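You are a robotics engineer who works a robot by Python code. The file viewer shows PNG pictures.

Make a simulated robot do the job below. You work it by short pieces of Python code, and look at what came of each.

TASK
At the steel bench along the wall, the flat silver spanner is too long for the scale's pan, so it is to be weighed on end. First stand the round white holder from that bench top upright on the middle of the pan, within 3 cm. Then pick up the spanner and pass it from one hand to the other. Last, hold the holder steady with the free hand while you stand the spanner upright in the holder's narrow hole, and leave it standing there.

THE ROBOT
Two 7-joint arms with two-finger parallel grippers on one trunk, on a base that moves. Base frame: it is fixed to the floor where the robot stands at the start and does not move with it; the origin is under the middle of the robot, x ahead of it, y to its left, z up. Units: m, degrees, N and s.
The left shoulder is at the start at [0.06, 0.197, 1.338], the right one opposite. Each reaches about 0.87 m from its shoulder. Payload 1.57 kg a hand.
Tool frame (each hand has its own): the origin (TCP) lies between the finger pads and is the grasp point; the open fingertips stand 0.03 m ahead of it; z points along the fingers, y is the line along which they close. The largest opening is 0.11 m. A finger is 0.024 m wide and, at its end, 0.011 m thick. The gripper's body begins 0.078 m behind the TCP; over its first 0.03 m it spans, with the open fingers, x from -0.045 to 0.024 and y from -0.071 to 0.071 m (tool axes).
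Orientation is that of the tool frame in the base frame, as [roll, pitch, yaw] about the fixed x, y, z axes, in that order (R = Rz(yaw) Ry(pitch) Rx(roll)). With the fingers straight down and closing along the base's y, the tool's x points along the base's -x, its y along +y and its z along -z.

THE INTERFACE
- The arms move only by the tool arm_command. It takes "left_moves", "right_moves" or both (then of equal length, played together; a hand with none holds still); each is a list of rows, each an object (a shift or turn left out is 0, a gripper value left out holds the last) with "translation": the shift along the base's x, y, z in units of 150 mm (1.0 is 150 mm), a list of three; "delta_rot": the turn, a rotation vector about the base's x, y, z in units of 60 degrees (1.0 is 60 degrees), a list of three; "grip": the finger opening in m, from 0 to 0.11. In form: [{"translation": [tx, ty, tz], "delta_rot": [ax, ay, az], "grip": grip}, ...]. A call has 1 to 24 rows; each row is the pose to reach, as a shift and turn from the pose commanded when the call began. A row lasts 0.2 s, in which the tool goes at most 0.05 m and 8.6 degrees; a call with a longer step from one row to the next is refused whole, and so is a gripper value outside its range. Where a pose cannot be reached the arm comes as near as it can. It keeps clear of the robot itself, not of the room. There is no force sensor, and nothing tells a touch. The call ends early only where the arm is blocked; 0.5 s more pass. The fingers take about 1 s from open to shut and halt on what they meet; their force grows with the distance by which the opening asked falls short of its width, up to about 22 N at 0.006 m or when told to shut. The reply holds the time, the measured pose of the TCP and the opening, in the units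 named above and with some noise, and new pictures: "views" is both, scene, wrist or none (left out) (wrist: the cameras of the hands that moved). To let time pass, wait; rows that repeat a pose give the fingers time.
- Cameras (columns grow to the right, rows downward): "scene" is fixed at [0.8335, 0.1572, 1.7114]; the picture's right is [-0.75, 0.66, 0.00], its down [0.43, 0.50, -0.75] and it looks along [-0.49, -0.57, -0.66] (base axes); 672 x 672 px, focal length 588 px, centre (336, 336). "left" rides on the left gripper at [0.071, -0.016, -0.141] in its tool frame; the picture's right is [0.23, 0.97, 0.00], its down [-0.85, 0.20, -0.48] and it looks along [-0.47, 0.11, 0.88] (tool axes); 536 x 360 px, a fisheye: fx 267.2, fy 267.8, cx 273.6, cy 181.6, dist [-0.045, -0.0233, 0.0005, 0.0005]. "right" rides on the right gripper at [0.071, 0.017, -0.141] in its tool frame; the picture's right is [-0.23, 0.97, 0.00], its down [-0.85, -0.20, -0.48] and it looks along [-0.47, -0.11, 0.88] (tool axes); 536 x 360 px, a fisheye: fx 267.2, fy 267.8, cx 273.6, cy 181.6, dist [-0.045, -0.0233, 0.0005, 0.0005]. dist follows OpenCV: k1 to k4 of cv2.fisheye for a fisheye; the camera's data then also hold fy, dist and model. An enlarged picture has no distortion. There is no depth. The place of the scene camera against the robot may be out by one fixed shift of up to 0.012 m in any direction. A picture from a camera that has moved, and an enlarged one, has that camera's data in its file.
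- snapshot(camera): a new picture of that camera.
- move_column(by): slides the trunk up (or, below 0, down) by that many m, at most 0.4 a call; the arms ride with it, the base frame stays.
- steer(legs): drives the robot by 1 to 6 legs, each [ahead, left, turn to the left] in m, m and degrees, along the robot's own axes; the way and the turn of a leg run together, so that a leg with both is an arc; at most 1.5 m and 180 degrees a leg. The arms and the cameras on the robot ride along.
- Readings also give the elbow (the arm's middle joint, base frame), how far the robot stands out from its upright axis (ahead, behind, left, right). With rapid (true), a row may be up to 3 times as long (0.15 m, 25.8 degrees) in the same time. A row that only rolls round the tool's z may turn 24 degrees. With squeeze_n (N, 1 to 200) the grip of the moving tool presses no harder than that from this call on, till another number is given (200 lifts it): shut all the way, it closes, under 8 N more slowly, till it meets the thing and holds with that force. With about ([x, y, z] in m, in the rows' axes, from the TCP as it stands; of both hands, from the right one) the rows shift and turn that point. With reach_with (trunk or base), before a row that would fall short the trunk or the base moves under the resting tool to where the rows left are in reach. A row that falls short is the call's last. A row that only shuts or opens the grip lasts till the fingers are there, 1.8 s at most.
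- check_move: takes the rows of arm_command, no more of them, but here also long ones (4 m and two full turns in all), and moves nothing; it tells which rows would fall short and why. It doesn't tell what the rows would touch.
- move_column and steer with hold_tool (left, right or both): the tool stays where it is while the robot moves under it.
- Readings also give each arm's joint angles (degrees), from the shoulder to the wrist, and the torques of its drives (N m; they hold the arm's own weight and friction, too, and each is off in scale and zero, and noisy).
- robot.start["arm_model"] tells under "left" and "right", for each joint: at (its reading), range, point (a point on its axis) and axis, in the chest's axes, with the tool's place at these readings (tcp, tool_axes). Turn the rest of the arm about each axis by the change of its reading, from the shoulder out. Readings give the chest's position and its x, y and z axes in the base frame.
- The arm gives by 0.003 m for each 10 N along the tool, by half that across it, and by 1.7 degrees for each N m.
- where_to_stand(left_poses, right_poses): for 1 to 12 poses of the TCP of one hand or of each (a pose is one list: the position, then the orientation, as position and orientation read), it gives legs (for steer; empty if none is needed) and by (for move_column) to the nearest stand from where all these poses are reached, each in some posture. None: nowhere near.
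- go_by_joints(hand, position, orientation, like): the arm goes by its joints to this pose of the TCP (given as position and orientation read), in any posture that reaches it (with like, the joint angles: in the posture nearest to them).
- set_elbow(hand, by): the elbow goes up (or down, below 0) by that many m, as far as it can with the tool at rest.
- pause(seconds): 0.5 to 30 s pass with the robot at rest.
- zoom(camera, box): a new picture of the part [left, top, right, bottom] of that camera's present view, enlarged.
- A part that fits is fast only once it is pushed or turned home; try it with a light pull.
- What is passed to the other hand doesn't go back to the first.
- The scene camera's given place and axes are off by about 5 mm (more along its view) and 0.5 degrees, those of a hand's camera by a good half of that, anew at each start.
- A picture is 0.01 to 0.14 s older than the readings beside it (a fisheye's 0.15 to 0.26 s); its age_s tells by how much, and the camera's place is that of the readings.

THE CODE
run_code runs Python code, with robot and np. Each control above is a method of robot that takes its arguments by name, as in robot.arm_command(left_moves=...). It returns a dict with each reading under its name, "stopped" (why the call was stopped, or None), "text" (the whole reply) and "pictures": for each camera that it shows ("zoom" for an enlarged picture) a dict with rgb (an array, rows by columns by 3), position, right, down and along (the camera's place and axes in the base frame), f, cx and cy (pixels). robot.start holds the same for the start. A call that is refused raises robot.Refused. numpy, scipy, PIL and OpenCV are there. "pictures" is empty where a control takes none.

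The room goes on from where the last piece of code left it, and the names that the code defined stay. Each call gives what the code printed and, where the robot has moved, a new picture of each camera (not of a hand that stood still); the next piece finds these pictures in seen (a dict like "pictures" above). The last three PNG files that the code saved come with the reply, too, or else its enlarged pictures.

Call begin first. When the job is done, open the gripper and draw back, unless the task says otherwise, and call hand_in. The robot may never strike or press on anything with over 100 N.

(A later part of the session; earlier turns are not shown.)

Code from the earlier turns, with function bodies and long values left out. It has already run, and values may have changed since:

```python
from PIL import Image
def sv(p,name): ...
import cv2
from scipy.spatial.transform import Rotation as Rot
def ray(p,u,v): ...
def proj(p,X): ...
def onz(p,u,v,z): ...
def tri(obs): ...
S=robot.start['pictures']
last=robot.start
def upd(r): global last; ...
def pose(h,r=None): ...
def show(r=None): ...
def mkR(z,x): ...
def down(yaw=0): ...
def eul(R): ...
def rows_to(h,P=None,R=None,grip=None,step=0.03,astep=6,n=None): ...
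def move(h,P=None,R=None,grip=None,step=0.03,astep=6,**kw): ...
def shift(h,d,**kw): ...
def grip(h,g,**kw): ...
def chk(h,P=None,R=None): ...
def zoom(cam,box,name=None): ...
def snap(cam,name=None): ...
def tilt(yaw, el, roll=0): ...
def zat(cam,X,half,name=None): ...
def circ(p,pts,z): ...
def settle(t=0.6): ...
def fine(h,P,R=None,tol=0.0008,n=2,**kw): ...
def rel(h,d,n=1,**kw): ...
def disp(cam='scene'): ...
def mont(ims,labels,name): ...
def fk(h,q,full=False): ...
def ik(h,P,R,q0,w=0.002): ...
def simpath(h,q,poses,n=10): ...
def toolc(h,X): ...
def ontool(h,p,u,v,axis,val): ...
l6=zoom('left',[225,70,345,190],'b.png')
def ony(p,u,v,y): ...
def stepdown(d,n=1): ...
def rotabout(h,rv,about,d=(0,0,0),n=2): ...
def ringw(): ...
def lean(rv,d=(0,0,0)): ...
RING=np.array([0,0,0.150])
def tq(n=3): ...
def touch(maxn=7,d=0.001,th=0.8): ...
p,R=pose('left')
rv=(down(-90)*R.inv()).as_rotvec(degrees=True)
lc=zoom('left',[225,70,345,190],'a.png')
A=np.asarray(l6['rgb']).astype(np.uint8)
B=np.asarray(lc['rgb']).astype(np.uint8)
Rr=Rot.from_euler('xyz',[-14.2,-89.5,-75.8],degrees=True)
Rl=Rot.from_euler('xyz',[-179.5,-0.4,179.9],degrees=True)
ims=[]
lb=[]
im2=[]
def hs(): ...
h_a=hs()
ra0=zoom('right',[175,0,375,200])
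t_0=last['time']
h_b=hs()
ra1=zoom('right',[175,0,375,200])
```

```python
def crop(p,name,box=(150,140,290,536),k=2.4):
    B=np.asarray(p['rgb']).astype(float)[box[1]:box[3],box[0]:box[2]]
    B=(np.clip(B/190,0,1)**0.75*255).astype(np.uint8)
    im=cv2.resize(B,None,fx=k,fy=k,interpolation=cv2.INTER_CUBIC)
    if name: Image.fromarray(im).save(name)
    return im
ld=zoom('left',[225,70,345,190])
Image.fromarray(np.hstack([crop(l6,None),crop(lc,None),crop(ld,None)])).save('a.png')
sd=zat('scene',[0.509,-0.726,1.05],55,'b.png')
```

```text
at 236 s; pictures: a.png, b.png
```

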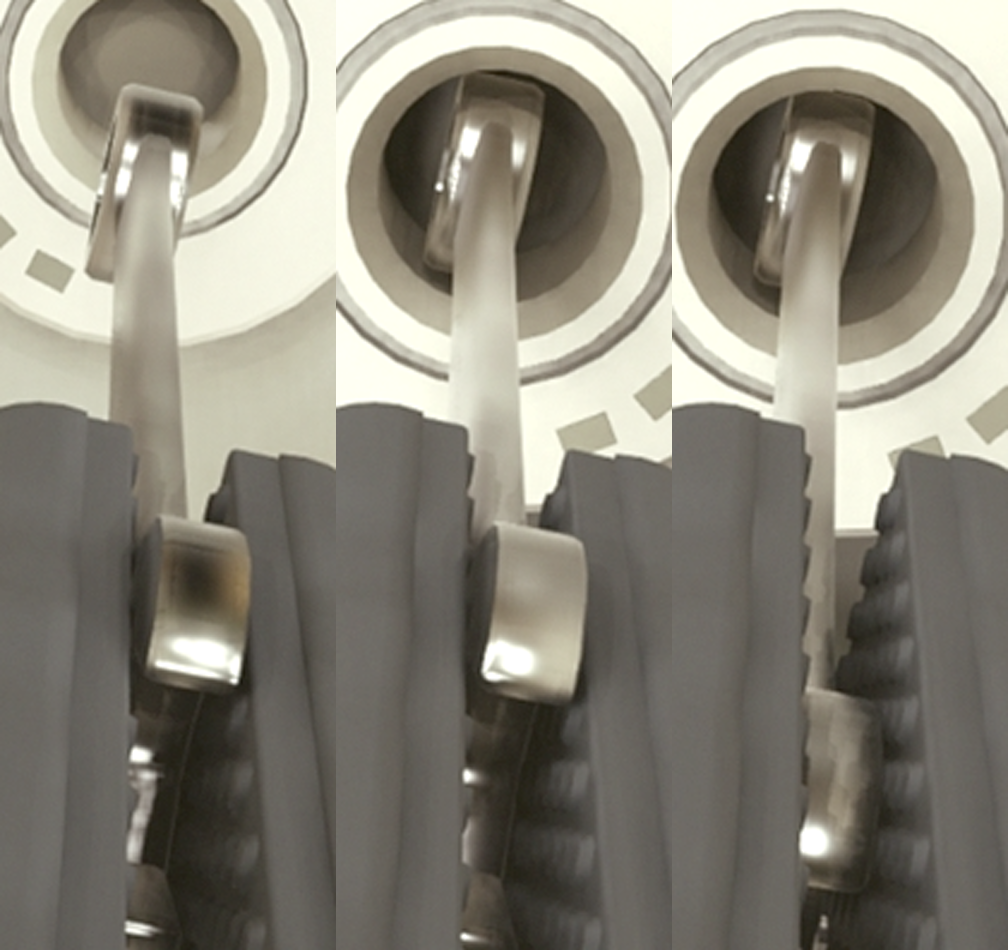

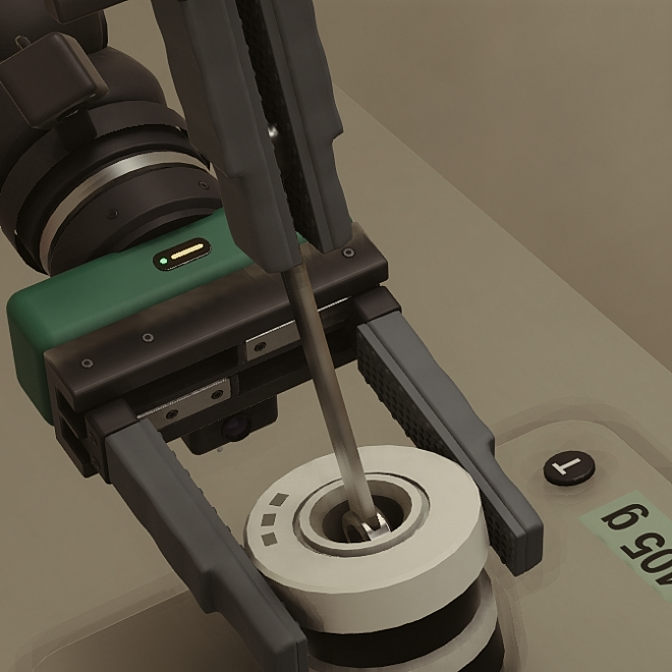

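```python
CR=np.array(S['left']['right']);CD=np.array(S['left']['down']);CA=np.array(S['left']['along'])
R0=Rot.from_euler('xyz',robot.start['left_orientation'],degrees=True)
CRt,CDt,CAt=[R0.inv().apply(v) for v in (CR,CD,CA)]
CP=np.array([0.071,-0.016,-0.141])
def tray(p,cu,cv,k=2.4,o=(150,140)):
    u=o[0]+(cu+.5)/k-.5;v=o[1]+(cv+.5)/k-.5
    return CAt+CRt*(u-p['cx'])/p['f']+CDt*(v-p['cy'])/p['f']
def cx_from_tangent(d,z,Rr,side):
    # x of a circle's centre at depth z whose outline is touched by ray d; side=+1: centre lies at larger x than the ray
    s=d[0]/d[2];return CP[0]+s*(z-CP[2])+side*Rr*np.sqrt(1+s*s)
LS=0.147
def fit(p,head,ringfar,zA,tip=None):
    xA=cx_from_tangent(tray(p,*ringfar),zA,0.0105,+1)
    xB=cx_from_tangent(tray(p,*head),zA-LS,0.015,-1)
    a=np.degrees(np.arcsin((xB-xA)/LS))
    xt=None
    if tip: 
        d=tray(p,*tip);xt=CP[0]+d[0]/d[2]*(zA-LS-0.011-CP[2])-xB
    return round(xA,4),round(xB,4),round(a,2),xt
print(CRt,CDt,CAt)
print('l6',fit(l6,(203,523),(100,280),0.151,(193,688)))
print('lc',fit(lc,(204,529),(102,269),0.150,(191,701)))
print('ld',fit(ld,(168,693),(95,285),0.148,(163,888)))
print(pose('left')[1].as_matrix())
```

```text
[ 0.2279  0.9737 -0.0026] [-0.854   0.1987 -0.481 ] [-0.4678  0.1117  0.8767]
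l6 (np.float64(-0.0013), np.float64(0.0008), np.float64(0.81), np.float64(0.01035107280845229))
lc (np.float64(0.0003), np.float64(0.0008), np.float64(0.2), np.float64(0.009981295304054973))
ld (np.float64(-0.0011), np.float64(-0.0095), np.float64(-3.29), np.float64(0.009322416491796732))
[[ 0.      1.     -0.0017]
 [ 1.      0.      0.007 ]
 [ 0.007  -0.0017 -1.    ]]
at 236 s; pictures: none, as the robot has not moved
```

```python
RING=np.array([-0.0011,0,0.148])
def worldlean(inhand):
    R=pose('left')[1];a=np.radians(inhand)
    up=R.apply([np.sin(a),0,-np.cos(a)]);return np.round(np.degrees([np.arcsin(up[0]),np.arcsin(up[1])]),2)
def mouthfit(p,zA):
    # automatic centre of the dark groove ring round the mouth, in tool axes
    g=cv2.GaussianBlur(np.asarray(p['rgb']).astype(np.float32).mean(2),(0,0),1.0)
    z=zA-0.0125;best=None
    from scipy.ndimage import map_coordinates
    th=np.radians(np.r_[np.arange(-150,150,3)])
    def score(c):
        s=0
        for r,w in ((c[2]-0.0006,-1),(c[2]+0.0006,1)):
            X=np.c_[c[0]+r*np.cos(th),c[1]+r*np.sin(th),np.full(len(th),z)]-CP
            u=p['cx']+p['f']*(X@CRt)/(X@CAt);v=p['cy']+p['f']*(X@CDt)/(X@CAt)
            s+=w*map_coordinates(g,[v,u],order=1).mean()
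        return -s
    c=min(((score((x,y,0.0157)),x,y) for x in np.arange(-0.008,0.008,0.0004) for y in np.arange(-0.005,0.005,0.0004)))
    from scipy.optimize import minimize
    s=minimize(lambda q:score(q/1000),np.array([c[1],c[2],0.0157])*1000,method='Nelder-Mead',options=dict(initial_simplex=np.array([c[1],c[2],0.0157])*1000+np.r_[np.zeros((1,3)),0.3*np.eye(3)]))
    return s.x/1000
print(worldlean(-3.83),mouthfit(ld,0.148),mouthfit(lc,0.150+0.0008))
rel('left',[0,0,0.002])
rotabout('left',[-4.2,-0.1,0],pose('left')[1].apply(RING),n=5);settle(1.0)
tqa=tq(2);show();print(worldlean(-3.83),ringw(),tqa)
le=zoom('left',[225,70,345,190]);print(mouthfit(le,0.148+ringw()[2]-0.970))
Image.fromarray(np.hstack([crop(ld,None),crop(le,None)])).save('a.png')
re=zoom('right',[225,115,315,205],'b.png')
```

```text
[ 0.1  -4.23] [-0.0001  0.001   0.016 ] [0.0016 0.0012 0.0159]
t 239.6 stopped None base [-0.0008, -0.7279, 0.4] chest [0.0027, -0.7278, 1.3383] out [0.568, 0.299, 0.332, 0.316]
  left [0.5094, -0.7177, 1.1191] [-179.9, 4.0, 90.0] gap 0.0053 q [19.0, 60.4, 62.5, 92.5, -55.9, 61.5, -32.4] tq [-0.9, -10.12, 4.65, -3.79, -0.16, -0.21, 0.09] elb [0.3308, -0.4696, 1.4772]
  right [0.5111, -0.7292, 0.9723] [179.6, -70.2, 90.2] gap 0.0724 q [12.0, 84.7, 10.5, 76.5, 69.0, 65.2, 22.3] tq [-0.02, -15.41, 1.84, -2.06, 0.26, 0.5, -0.02] elb [0.3662, -0.9818, 1.3345]
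[0.1  0.17] [ 0.5091 -0.7291  0.9715] [ -0.96  -10.24    4.655  -3.645  -0.17   -0.205   0.08 ]
[0.0005 0.0015 0.0158]
at 240 s; pictures: scene, left, a.png, b.png
```

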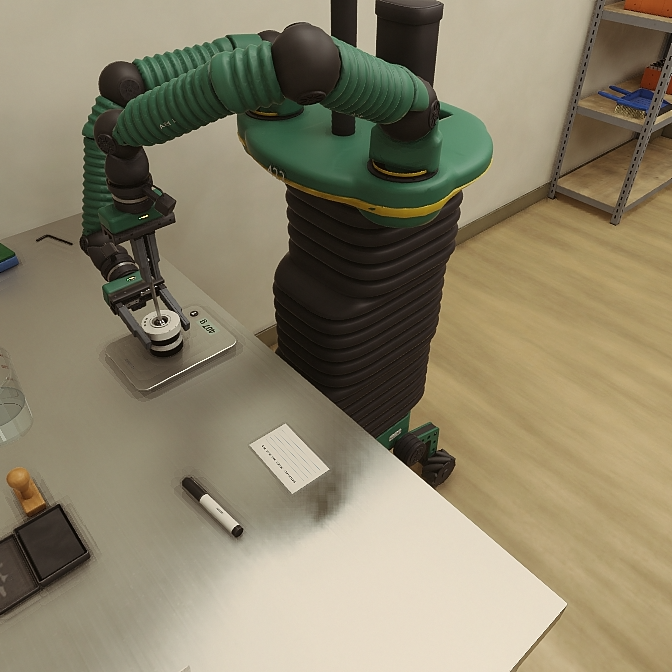

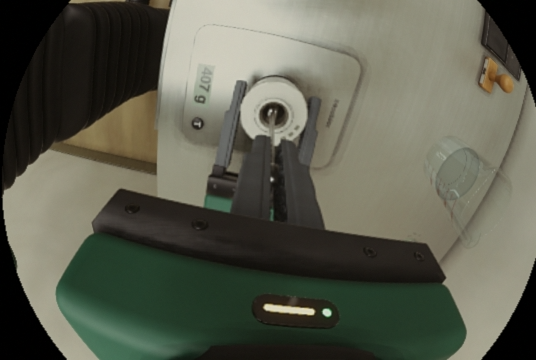

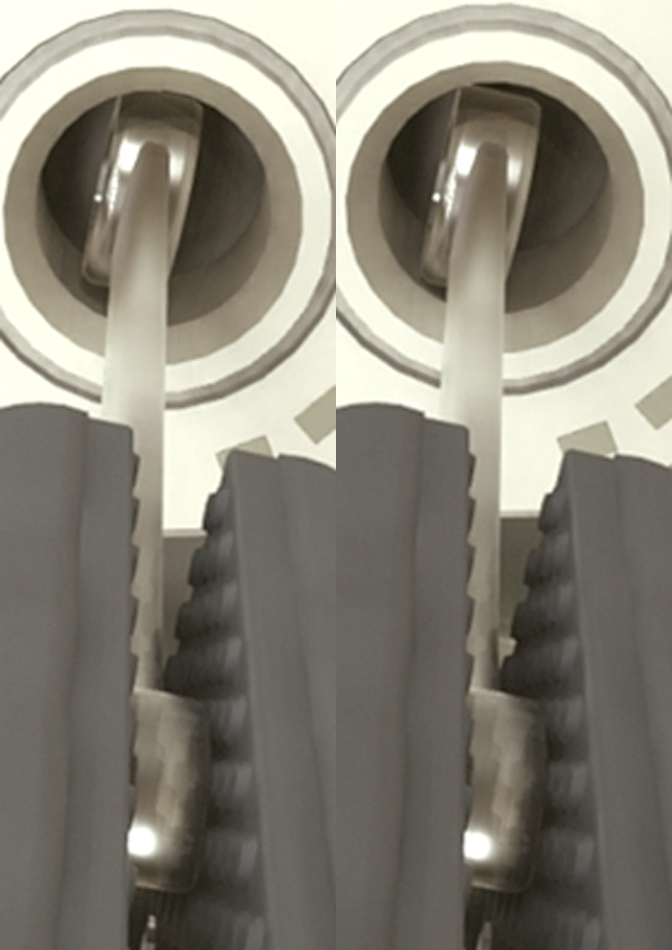

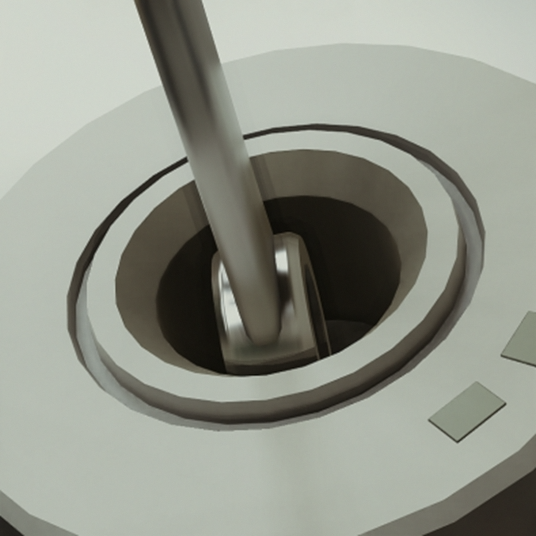

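```python
d=tray(le,163,97);print('ring near edge',CP+d*(0.1455-CP[2])/d[2])
def look(tag):
    t=tq(2);p=zoom('left',[225,70,345,190])
    m=mouthfit(p,RING[2]+max(ringw()[2]-0.970,0))
    print(tag,'ring',ringw(),last['left_orientation'],'tq',t-tqa,'mouth',m)
    return p
rel('left',[0.002,0.002,0]);pa=look('a')
rel('left',[0,0.0015,0]);pb=look('b')
Image.fromarray(np.hstack([crop(le,None),crop(pa,None),crop(pb,None)])).save('a.png')
re=zoom('right',[225,115,315,205],'b.png')
```

```text
ring near edge [ 0.0105 -0.0004  0.1455]
a ring [ 0.512  -0.7272  0.9717] [-179.9, 4.0, 90.0] tq [ 0.43  -0.13   0.015 -0.095 -0.02   0.01  -0.005] mouth [-0.0005 -0.001   0.0158]
b ring [ 0.5115 -0.7241  0.9708] [-179.9, 4.0, 90.0] tq [ 0.035  0.055 -0.055 -0.005  0.01   0.02   0.   ] mouth [-0.0027 -0.0005  0.0158]
at 243 s; pictures: scene, left, a.png, b.png
```

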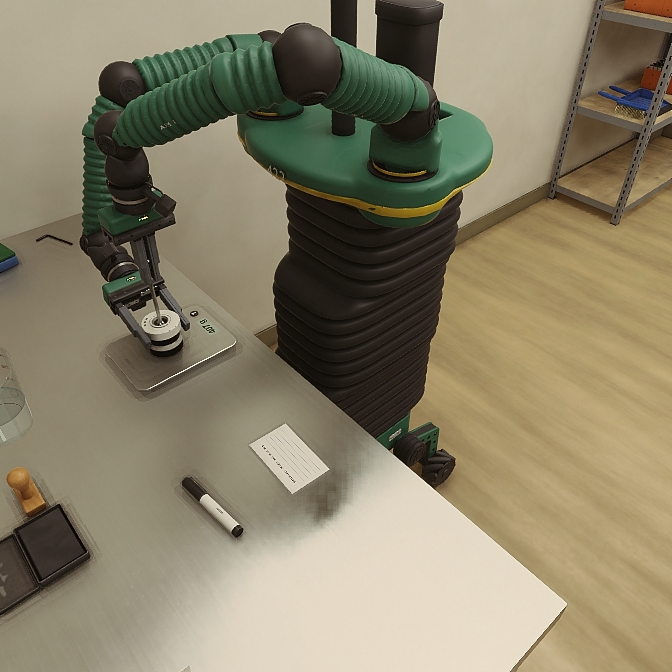

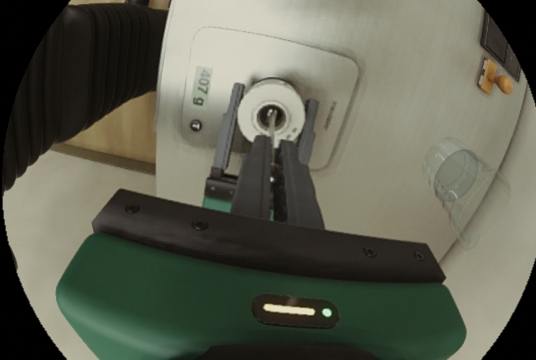

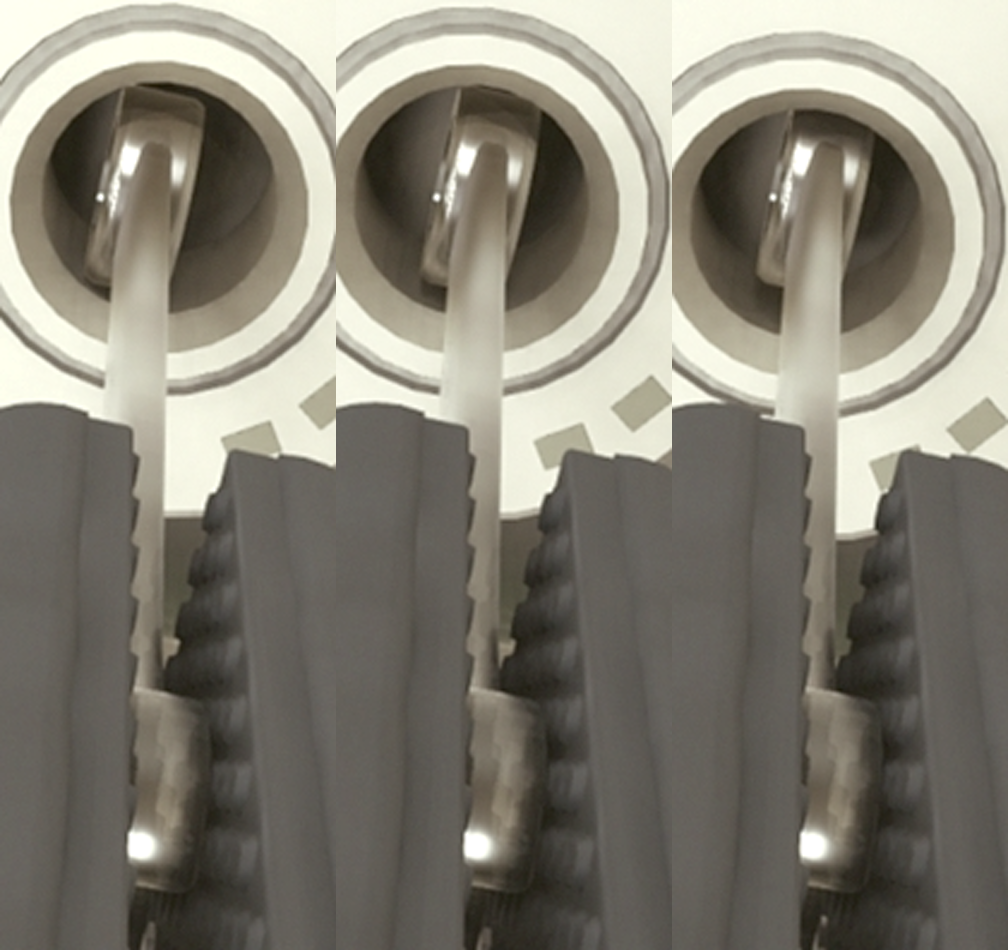

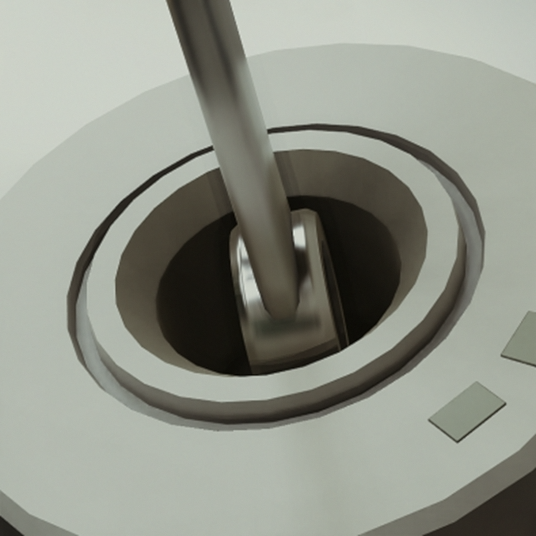

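```python
rel('left',[0,0.0012,0.0003]);pc=look('c')
rel('left',[0,0.0012,0]);pd=look('d')
Image.fromarray(np.hstack([crop(pb,None),crop(pc,None),crop(pd,None)])).save('a.png')
re=zoom('right',[225,115,315,205],'b.png')
```

```text
c ring [ 0.5115 -0.7238  0.972 ] [-179.8, 4.1, 90.0] tq [ 0.335 -0.11  -0.045 -0.19  -0.125  0.005  0.005] mouth [-0.0036 -0.0002  0.0158]
d ring [ 0.5122 -0.7219  0.9733] [-179.7, 4.3, 90.0] tq [ 0.895 -0.095 -0.605 -0.545 -0.495  0.195  0.   ] mouth [-0.0052 -0.0007  0.0159]
at 246 s; pictures: scene, a.png, b.png
```

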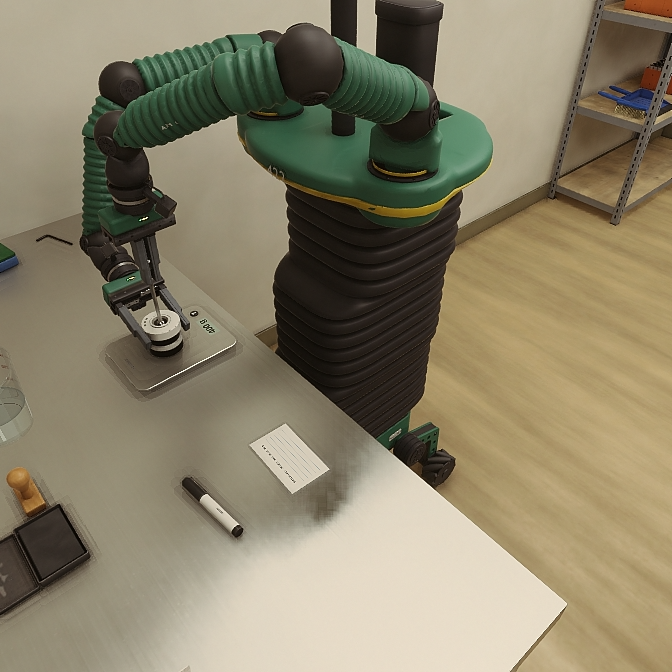

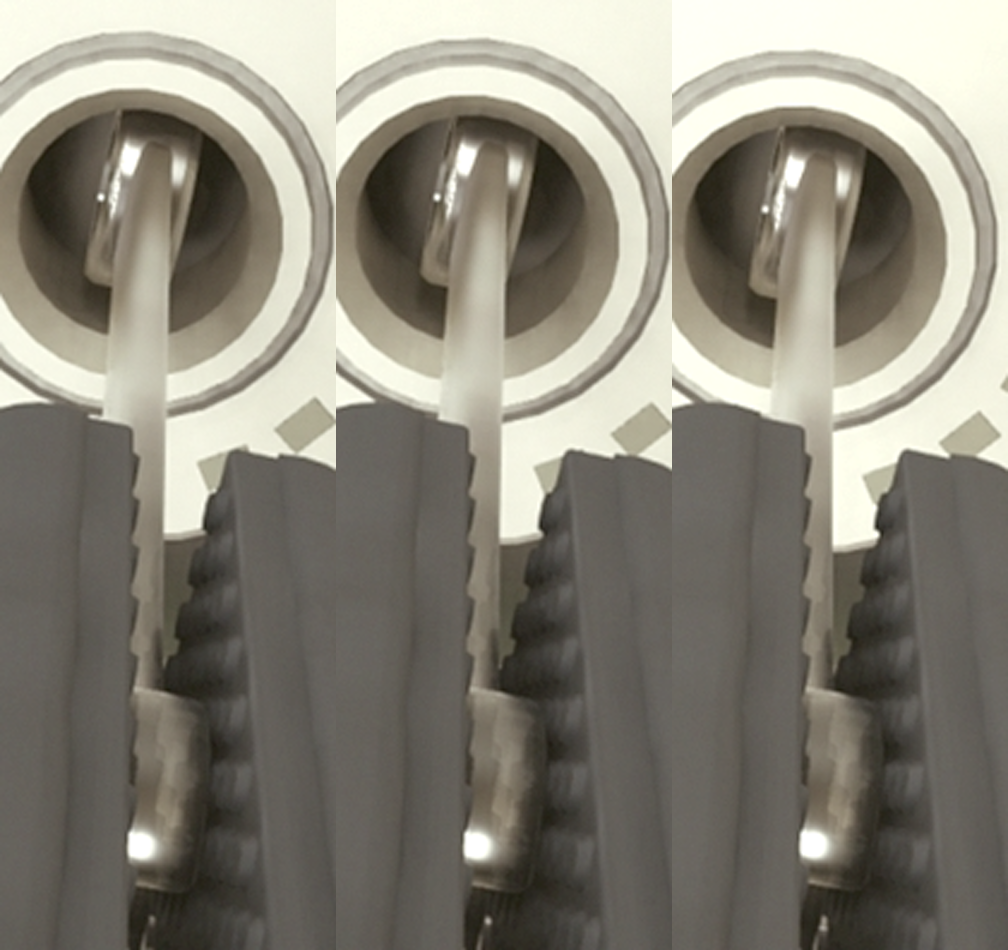

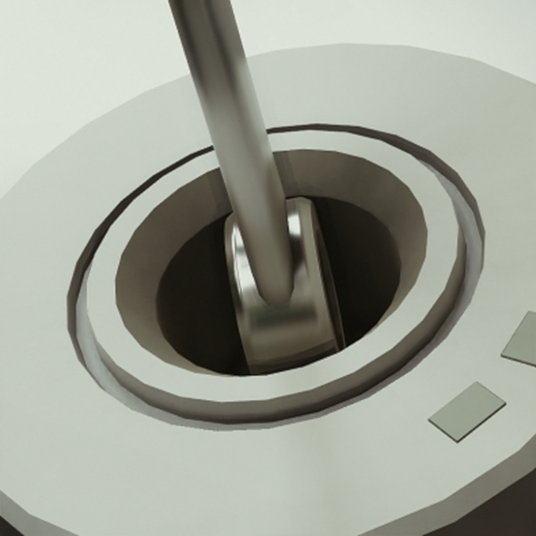

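```python
print(fit(pd,(168,693),(88,296),0.148))
RING=np.array([-0.0022,0,0.148])
rotabout('left',[-0.9,0,0],pose('left')[1].apply(RING),d=[-0.0003,-0.0006,-0.002],n=3)
ims=[];lb=[]
pe=look('e');ims.append(disp('scene'));lb.append('e');print(worldlean(-3.38))
rel('left',[0,0,-0.001]);pf=look('f');ims.append(disp('scene'));lb.append('f');print(worldlean(-3.38))
Image.fromarray(np.hstack([crop(pd,None),crop(pe,None),crop(pf,None)])).save('a.png')
re=zoom('right',[225,115,315,205],'b.png');mont(ims,lb,'c.png')
```

```text
(np.float64(-0.0025), np.float64(-0.0095), np.float64(-2.75), None)
e ring [ 0.511  -0.723   0.9708] [180.0, 5.1, 90.0] tq [-0.825 -0.125 -0.045 -0.08  -0.05   0.065  0.045] mouth [-0.0053 -0.001   0.0158]
[-0.    1.72]
f ring [ 0.5131 -0.7224  0.9691] [-179.9, 5.0, 90.0] tq [ 0.225  0.02  -0.2   -0.42  -0.275  0.095 -0.01 ] mouth [-0.0057 -0.0007  0.0158]
[0.1  1.62]
at 249 s; pictures: scene, a.png, b.png, c.png
```

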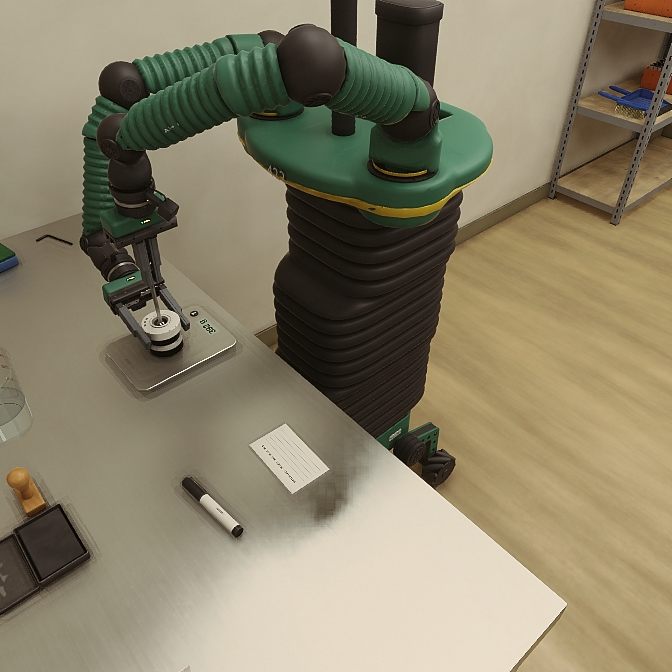

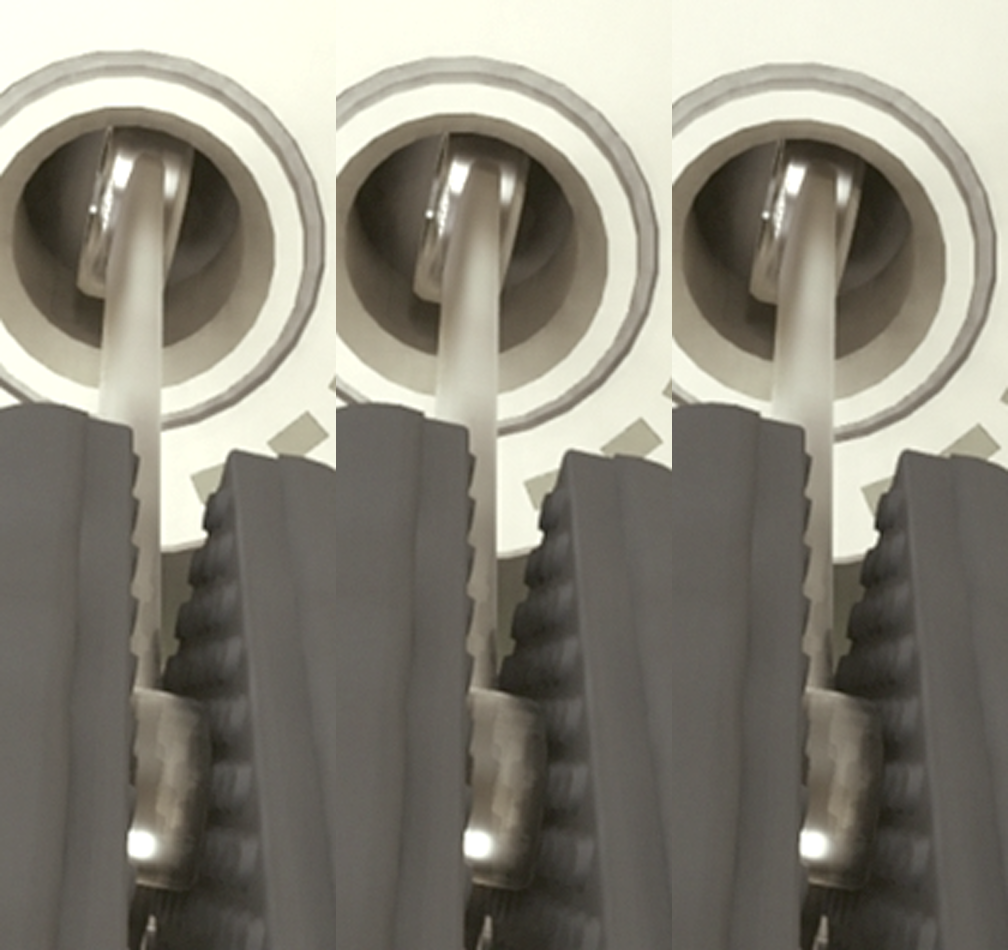

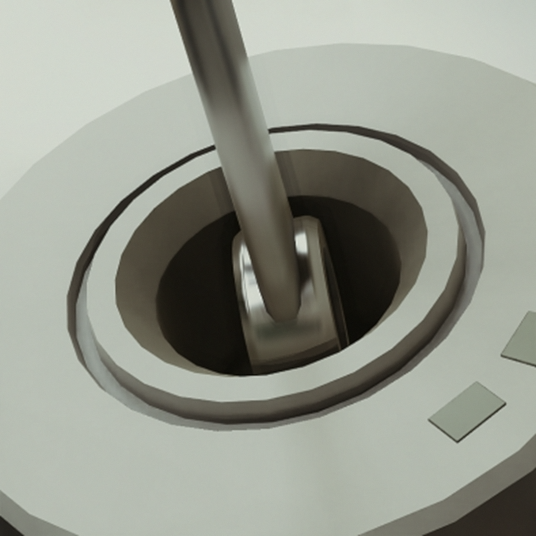

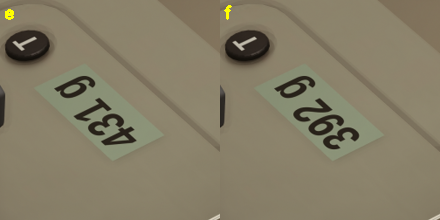

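```python
print(fit(pf,(168,693),(89,302),0.148))
ims=[];lb=[]
rel('left',[-0.0003,-0.0002,-0.0008]);pg=look('g');ims.append(disp('scene'));lb.append('g');print(worldlean(-3.09))
Image.fromarray(np.hstack([crop(pf,None),crop(pg,None)])).save('a.png')
re=zoom('right',[225,115,315,205],'b.png');mont(ims,lb,'c.png')
```

```text
(np.float64(-0.0031), np.float64(-0.0095), np.float64(-2.5), None)
g ring [ 0.5133 -0.7225  0.9688] [-179.9, 5.1, 90.0] tq [ 0.43   0.52  -1.04   0.295 -0.37   0.06   0.005] mouth [-0.0058 -0.0009  0.0158]
[0.1  2.01]
at 251 s; pictures: scene, a.png, b.png, c.png
```

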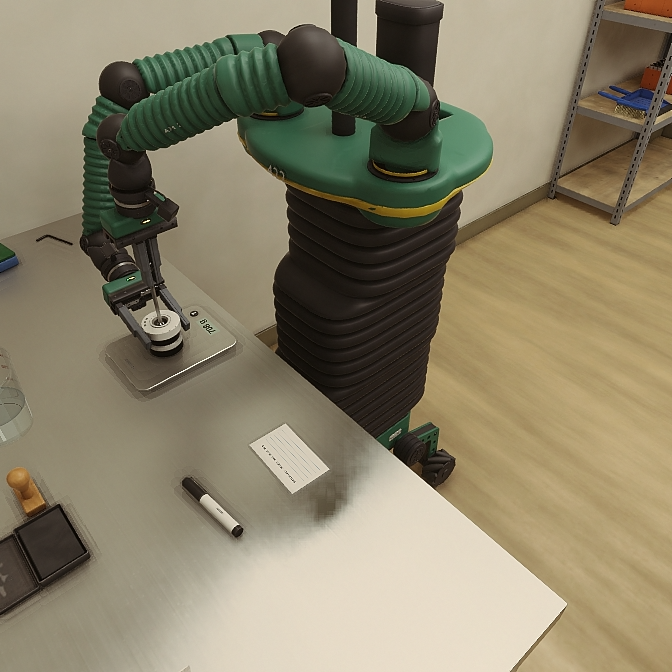

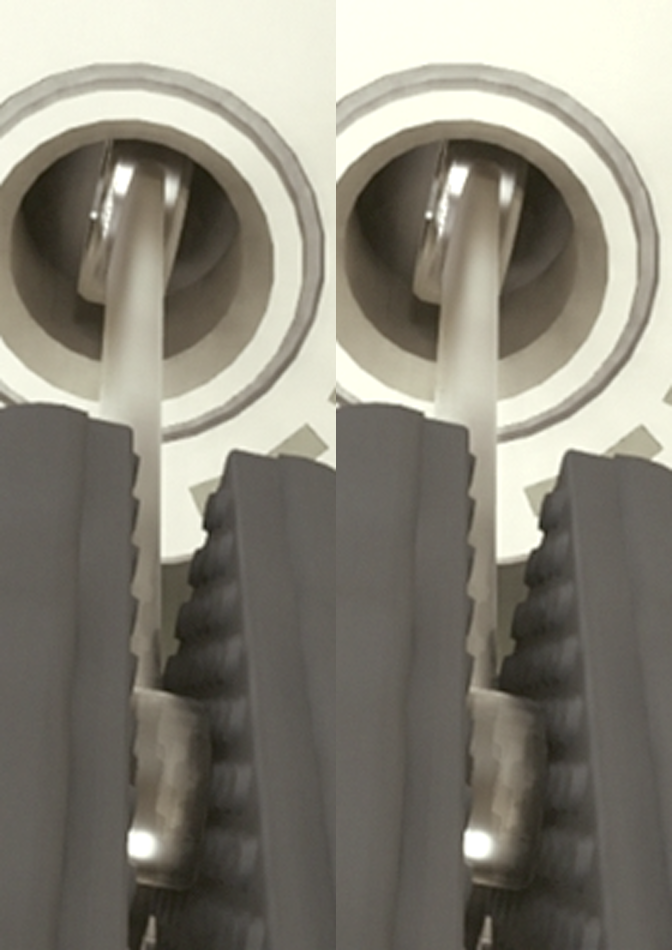

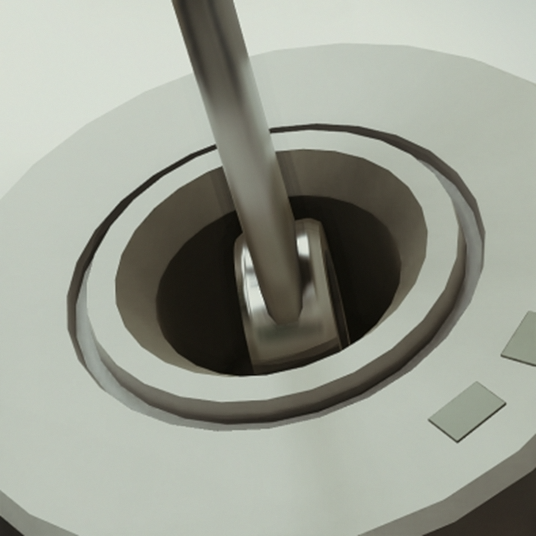

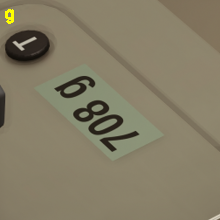

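```python
ims=[];lb=[]
grip('left',0.0,squeeze_n=3);ph=look('h');ims.append(disp('scene'));lb.append('h');show()
Image.fromarray(np.hstack([crop(pg,None),crop(ph,None)])).save('a.png')
re=zoom('right',[225,115,315,205],'b.png');mont(ims,lb,'c.png')
```

```text
h ring [ 0.5132 -0.7218  0.9687] [179.9, 4.6, 89.9] tq [ 0.08   0.53  -0.68   0.115 -0.085 -0.03  -0.01 ] mouth [-0.0063 -0.0009  0.0158]
t 252.2 stopped None base [-0.0008, -0.7279, 0.4] chest [0.0026, -0.7277, 1.3383] out [0.569, 0.299, 0.339, 0.316]
  left [0.513, -0.7077, 1.116] [179.9, 4.6, 89.9] gap 0.0056 q [20.5, 60.3, 62.3, 93.3, -55.9, 60.3, -33.4] tq [-0.74, -9.54, 4.09, -3.66, -0.28, -0.25, 0.06] elb [0.3297, -0.4611, 1.4766]
  right [0.5111, -0.7291, 0.9723] [179.6, -70.3, 90.2] gap 0.0724 q [12.0, 84.7, 10.5, 76.5, 69.0, 65.2, 22.4] tq [-0.24, -15.32, 2.03, -2.09, 0.2, 0.64, -0.04] elb [0.3661, -0.984, 1.3308]
at 252 s; pictures: scene, a.png, b.png, c.png
```

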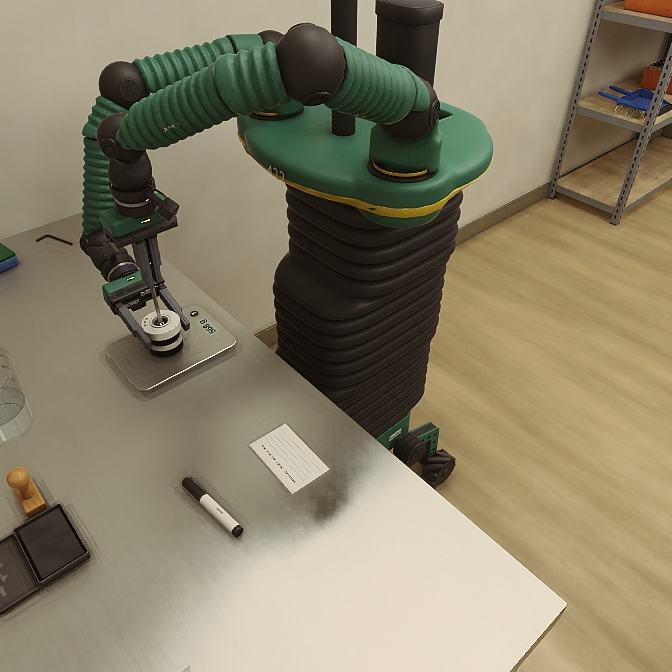

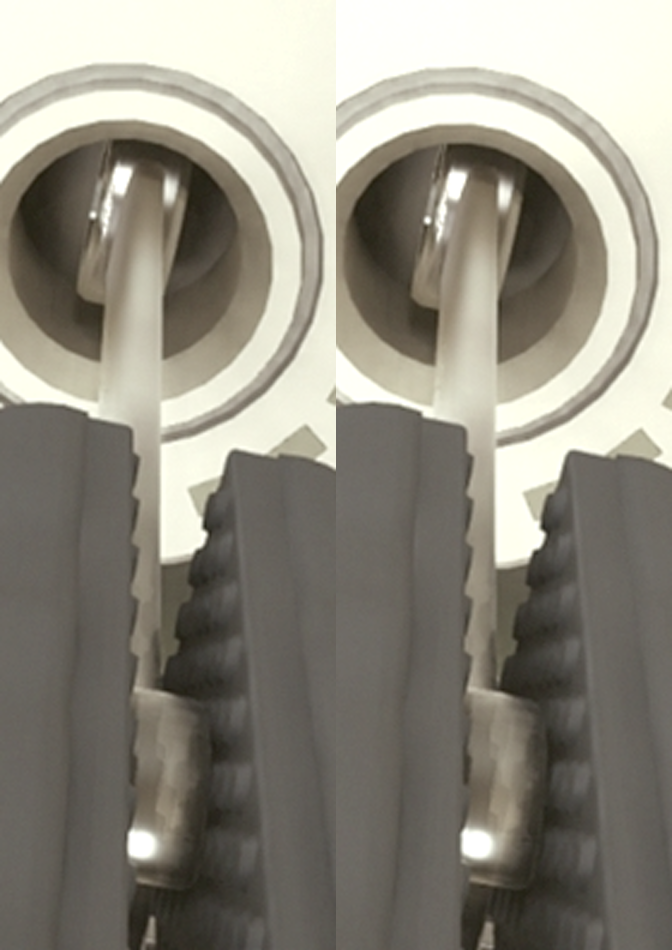

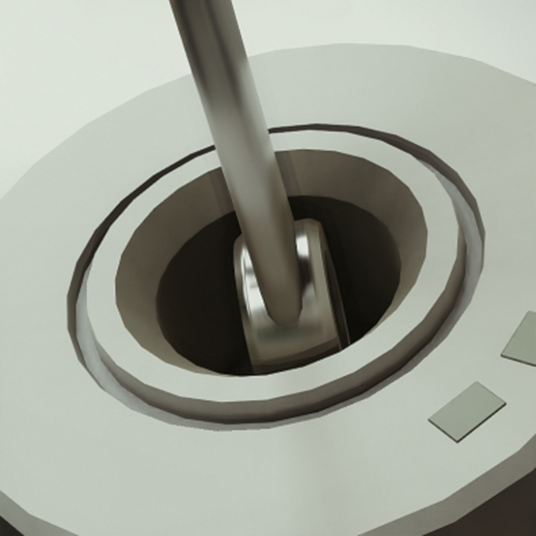

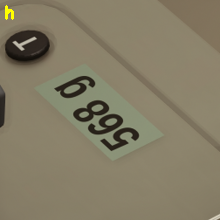

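```python
ims=[];lb=[]
rb0=zoom('right',[175,0,375,200])
upd(robot.arm_command(left_moves=[{'translation':[0,0,0.0003],'grip':0.0105},{'translation':[0,0,0.0006],'grip':0.0},{'translation':[0,0,0.0006],'grip':0.0}],squeeze_n=200))
pi_=look('i');ims.append(disp('scene'));lb.append('i');show()
rb1=zoom('right',[175,0,375,200])
Image.fromarray(np.hstack([crop(ph,None),crop(pi_,None)])).save('a.png')
Image.fromarray(np.hstack([rb0['rgb'],rb1['rgb']]).astype(np.uint8)).save('b.png');mont(ims,lb,'c.png')
```

```text
i ring [ 0.5116 -0.7235  0.9692] [-179.7, 5.1, 90.0] tq [ 0.055  0.24  -0.1    0.145  0.02   0.    -0.005] mouth [-0.0064 -0.0006  0.0158]
t 254.5 stopped None base [-0.0008, -0.7279, 0.4] chest [0.0027, -0.7277, 1.3383] out [0.571, 0.299, 0.341, 0.316]
  left [0.5124, -0.7082, 1.1164] [-179.7, 5.1, 90.0] gap 0.0 q [20.7, 60.7, 62.4, 92.8, -55.5, 60.6, -34.2] tq [-0.75, -10.24, 4.54, -3.54, -0.14, -0.2, 0.09] elb [0.3321, -0.4614, 1.4752]
  right [0.5111, -0.7291, 0.9723] [179.6, -70.3, 90.2] gap 0.0724 q [12.0, 84.7, 10.5, 76.5, 69.0, 65.2, 22.3] tq [0.08, -15.4, 1.94, -2.21, 0.27, 0.54, -0.03] elb [0.3661, -0.984, 1.3308]
at 255 s; pictures: scene, left, a.png, b.png, c.png
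```

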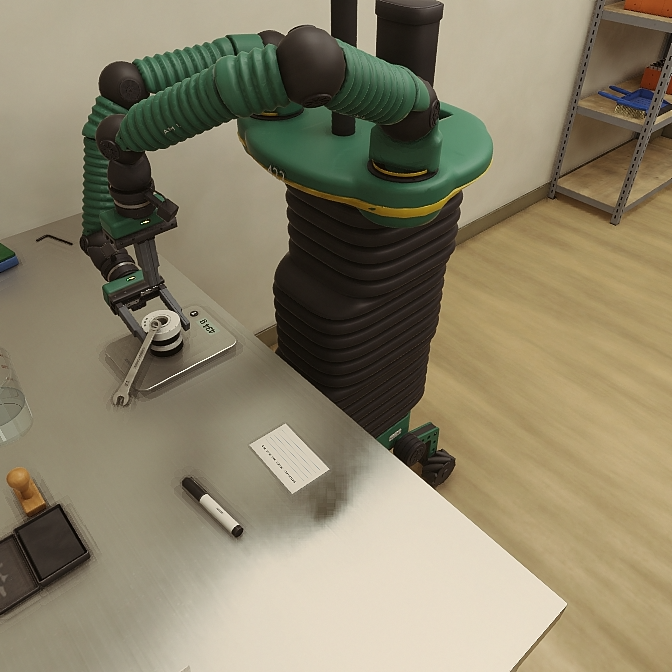

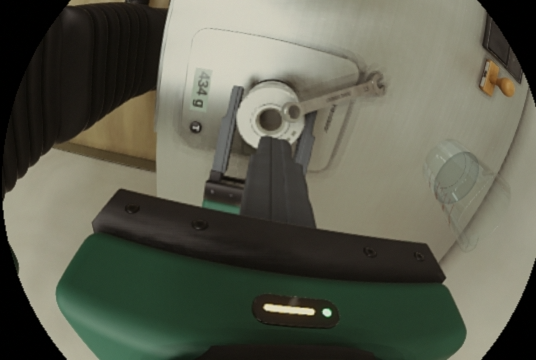

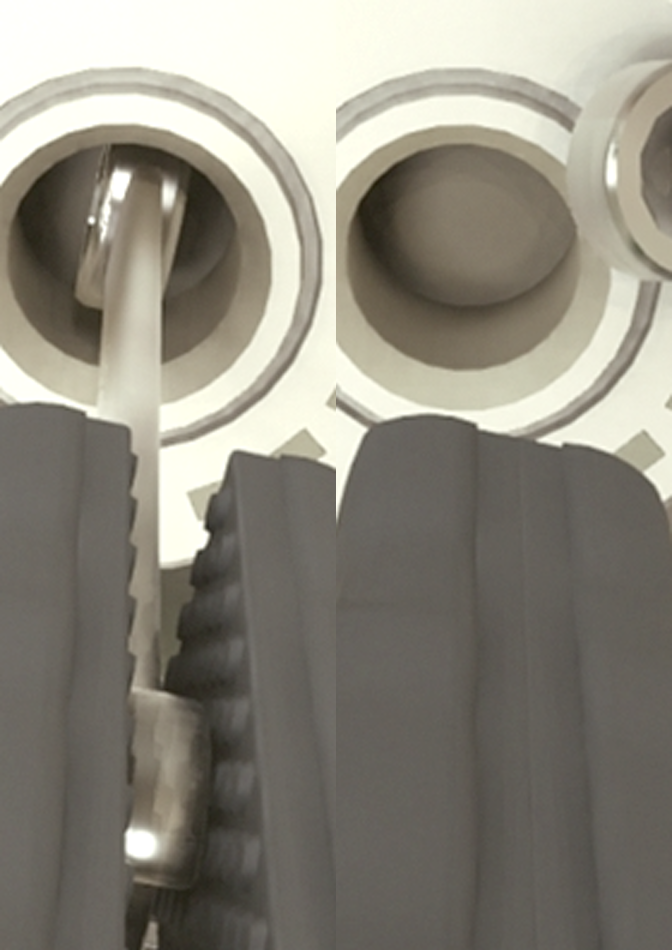

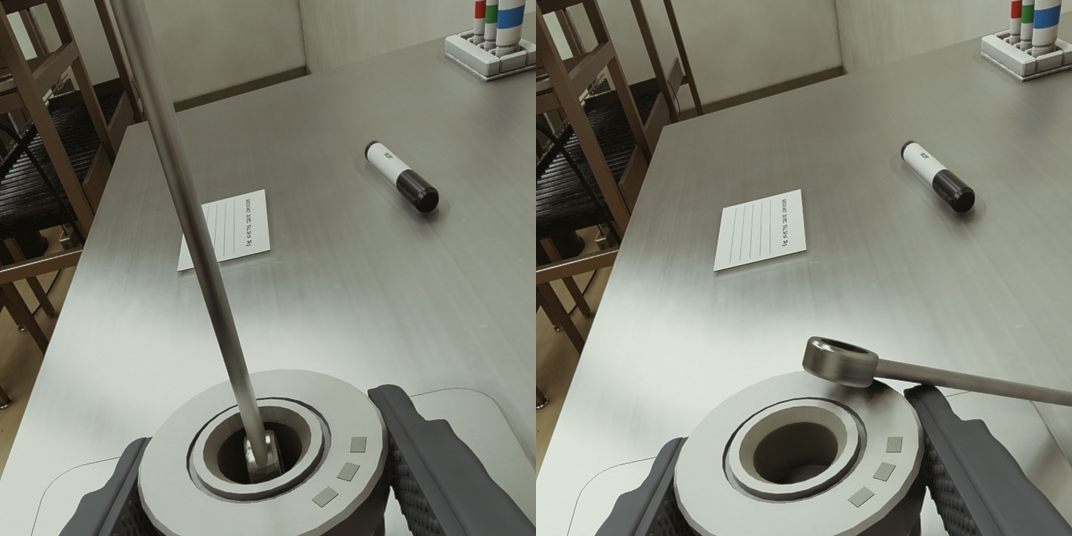

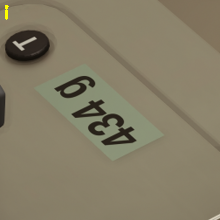

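```python
move('left',[0.53,-0.68,1.15],down(-70),grip=0.06,step=0.015);settle(1.0);show()
m1=zat('left',[0.60,-0.70,0.95],100,'a.png')
m2=zoom('scene',[90,300,210,420],'b.png')
m3=zoom('right',[250,70,536,356],'c.png')
```

```text
t 256.7 stopped None base [-0.0008, -0.7279, 0.4] chest [0.0019, -0.7269, 1.3378] out [0.592, 0.299, 0.33, 0.315]
  left [0.5291, -0.6805, 1.1486] [179.7, -0.2, 110.1] gap 0.0602 q [19.0, 55.9, 59.7, 88.3, -51.8, 66.4, -18.4] tq [-0.95, -10.47, 3.77, -3.85, -0.29, -0.15, 0.11] elb [0.3211, -0.4714, 1.4997]
  right [0.5111, -0.7291, 0.9723] [179.6, -70.3, 90.2] gap 0.0724 q [12.0, 84.9, 10.5, 76.3, 69.0, 65.3, 22.3] tq [-0.05, -15.4, 1.98, -2.2, 0.28, 0.55, -0.04] elb [0.3661, -0.984, 1.3308]
at 257 s; pictures: scene, left, a.png, b.png, c.png
```

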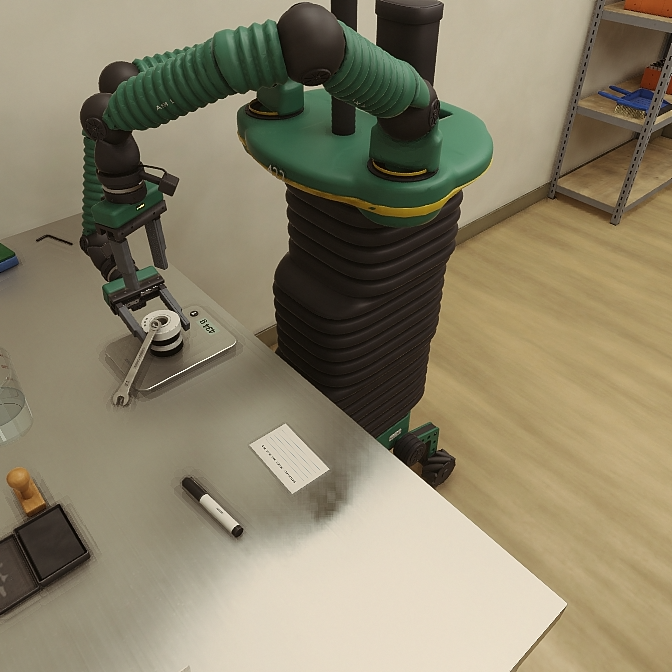

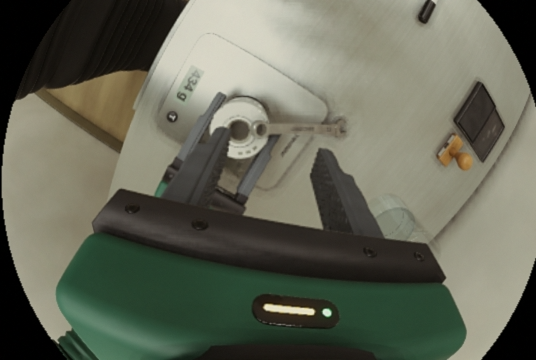

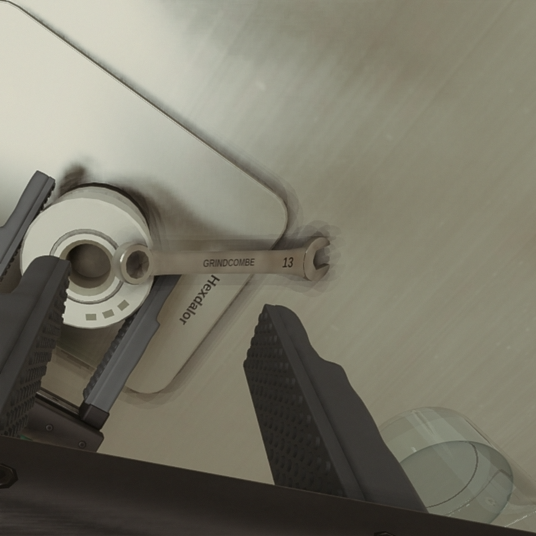

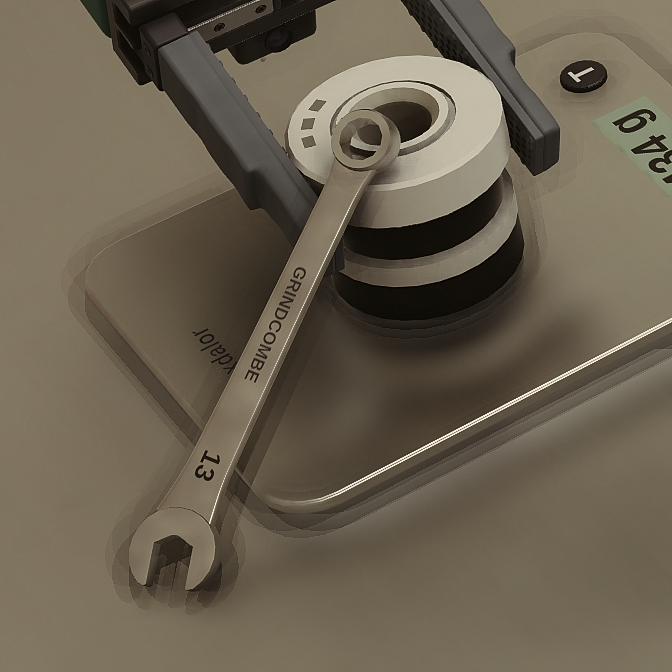

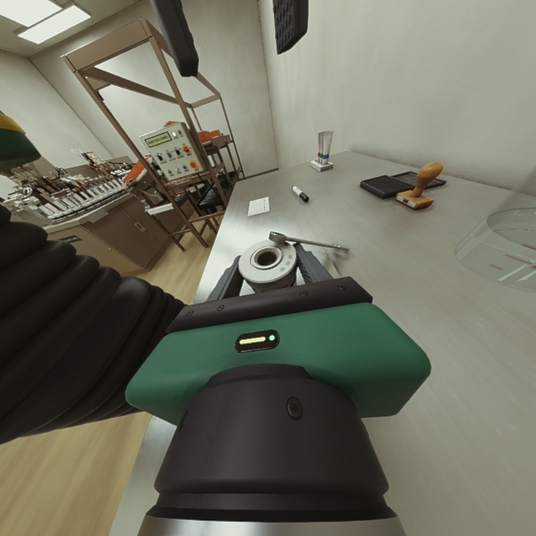

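```python
m4=zoom('right',[250,100,450,300],'c.png')
pts={'ring':((135,264),(363,139)),'G':((206,264),(301,271)),'E':((253,262),(251,379)),'13':((288,262),(207,466)),'head':((316,259),(172,548))}
W={}
for k,(a,b) in pts.items():
    W[k],e=tri([(m1,*a),(m2,*b)]);print(k,W[k],e)
ax=W['head']-W['ring'];print(np.linalg.norm(ax));ax/=np.linalg.norm(ax);print(ax,np.degrees(np.arctan2(ax[1],ax[0])),np.degrees(np.arcsin(ax[2])))
ax2=W['13']-W['G'];ax2/=np.linalg.norm(ax2);print(ax2)
print('beaker',tri([(m1,440,452),(S['scene'],5,420)]))
```

```text
ring [ 0.5311 -0.7055  0.9947] [0.0025 0.0025]
G [ 0.5685 -0.691   0.9668] [0.002 0.002]
E [ 0.5978 -0.6795  0.9436] [0.0023 0.0023]
13 [ 0.6224 -0.6702  0.9258] [0.0025 0.0025]
head [ 0.6435 -0.6608  0.9086] [0.0029 0.0029]
0.14845559862898602
[ 0.7567  0.3011 -0.5803] 21.69553891632093 -35.47145131336457
[ 0.7607  0.2937 -0.5788]
beaker (array([ 0.822 , -0.7269,  0.9223]), array([0.0052, 0.0052]))
at 257 s; pictures: c.png
```

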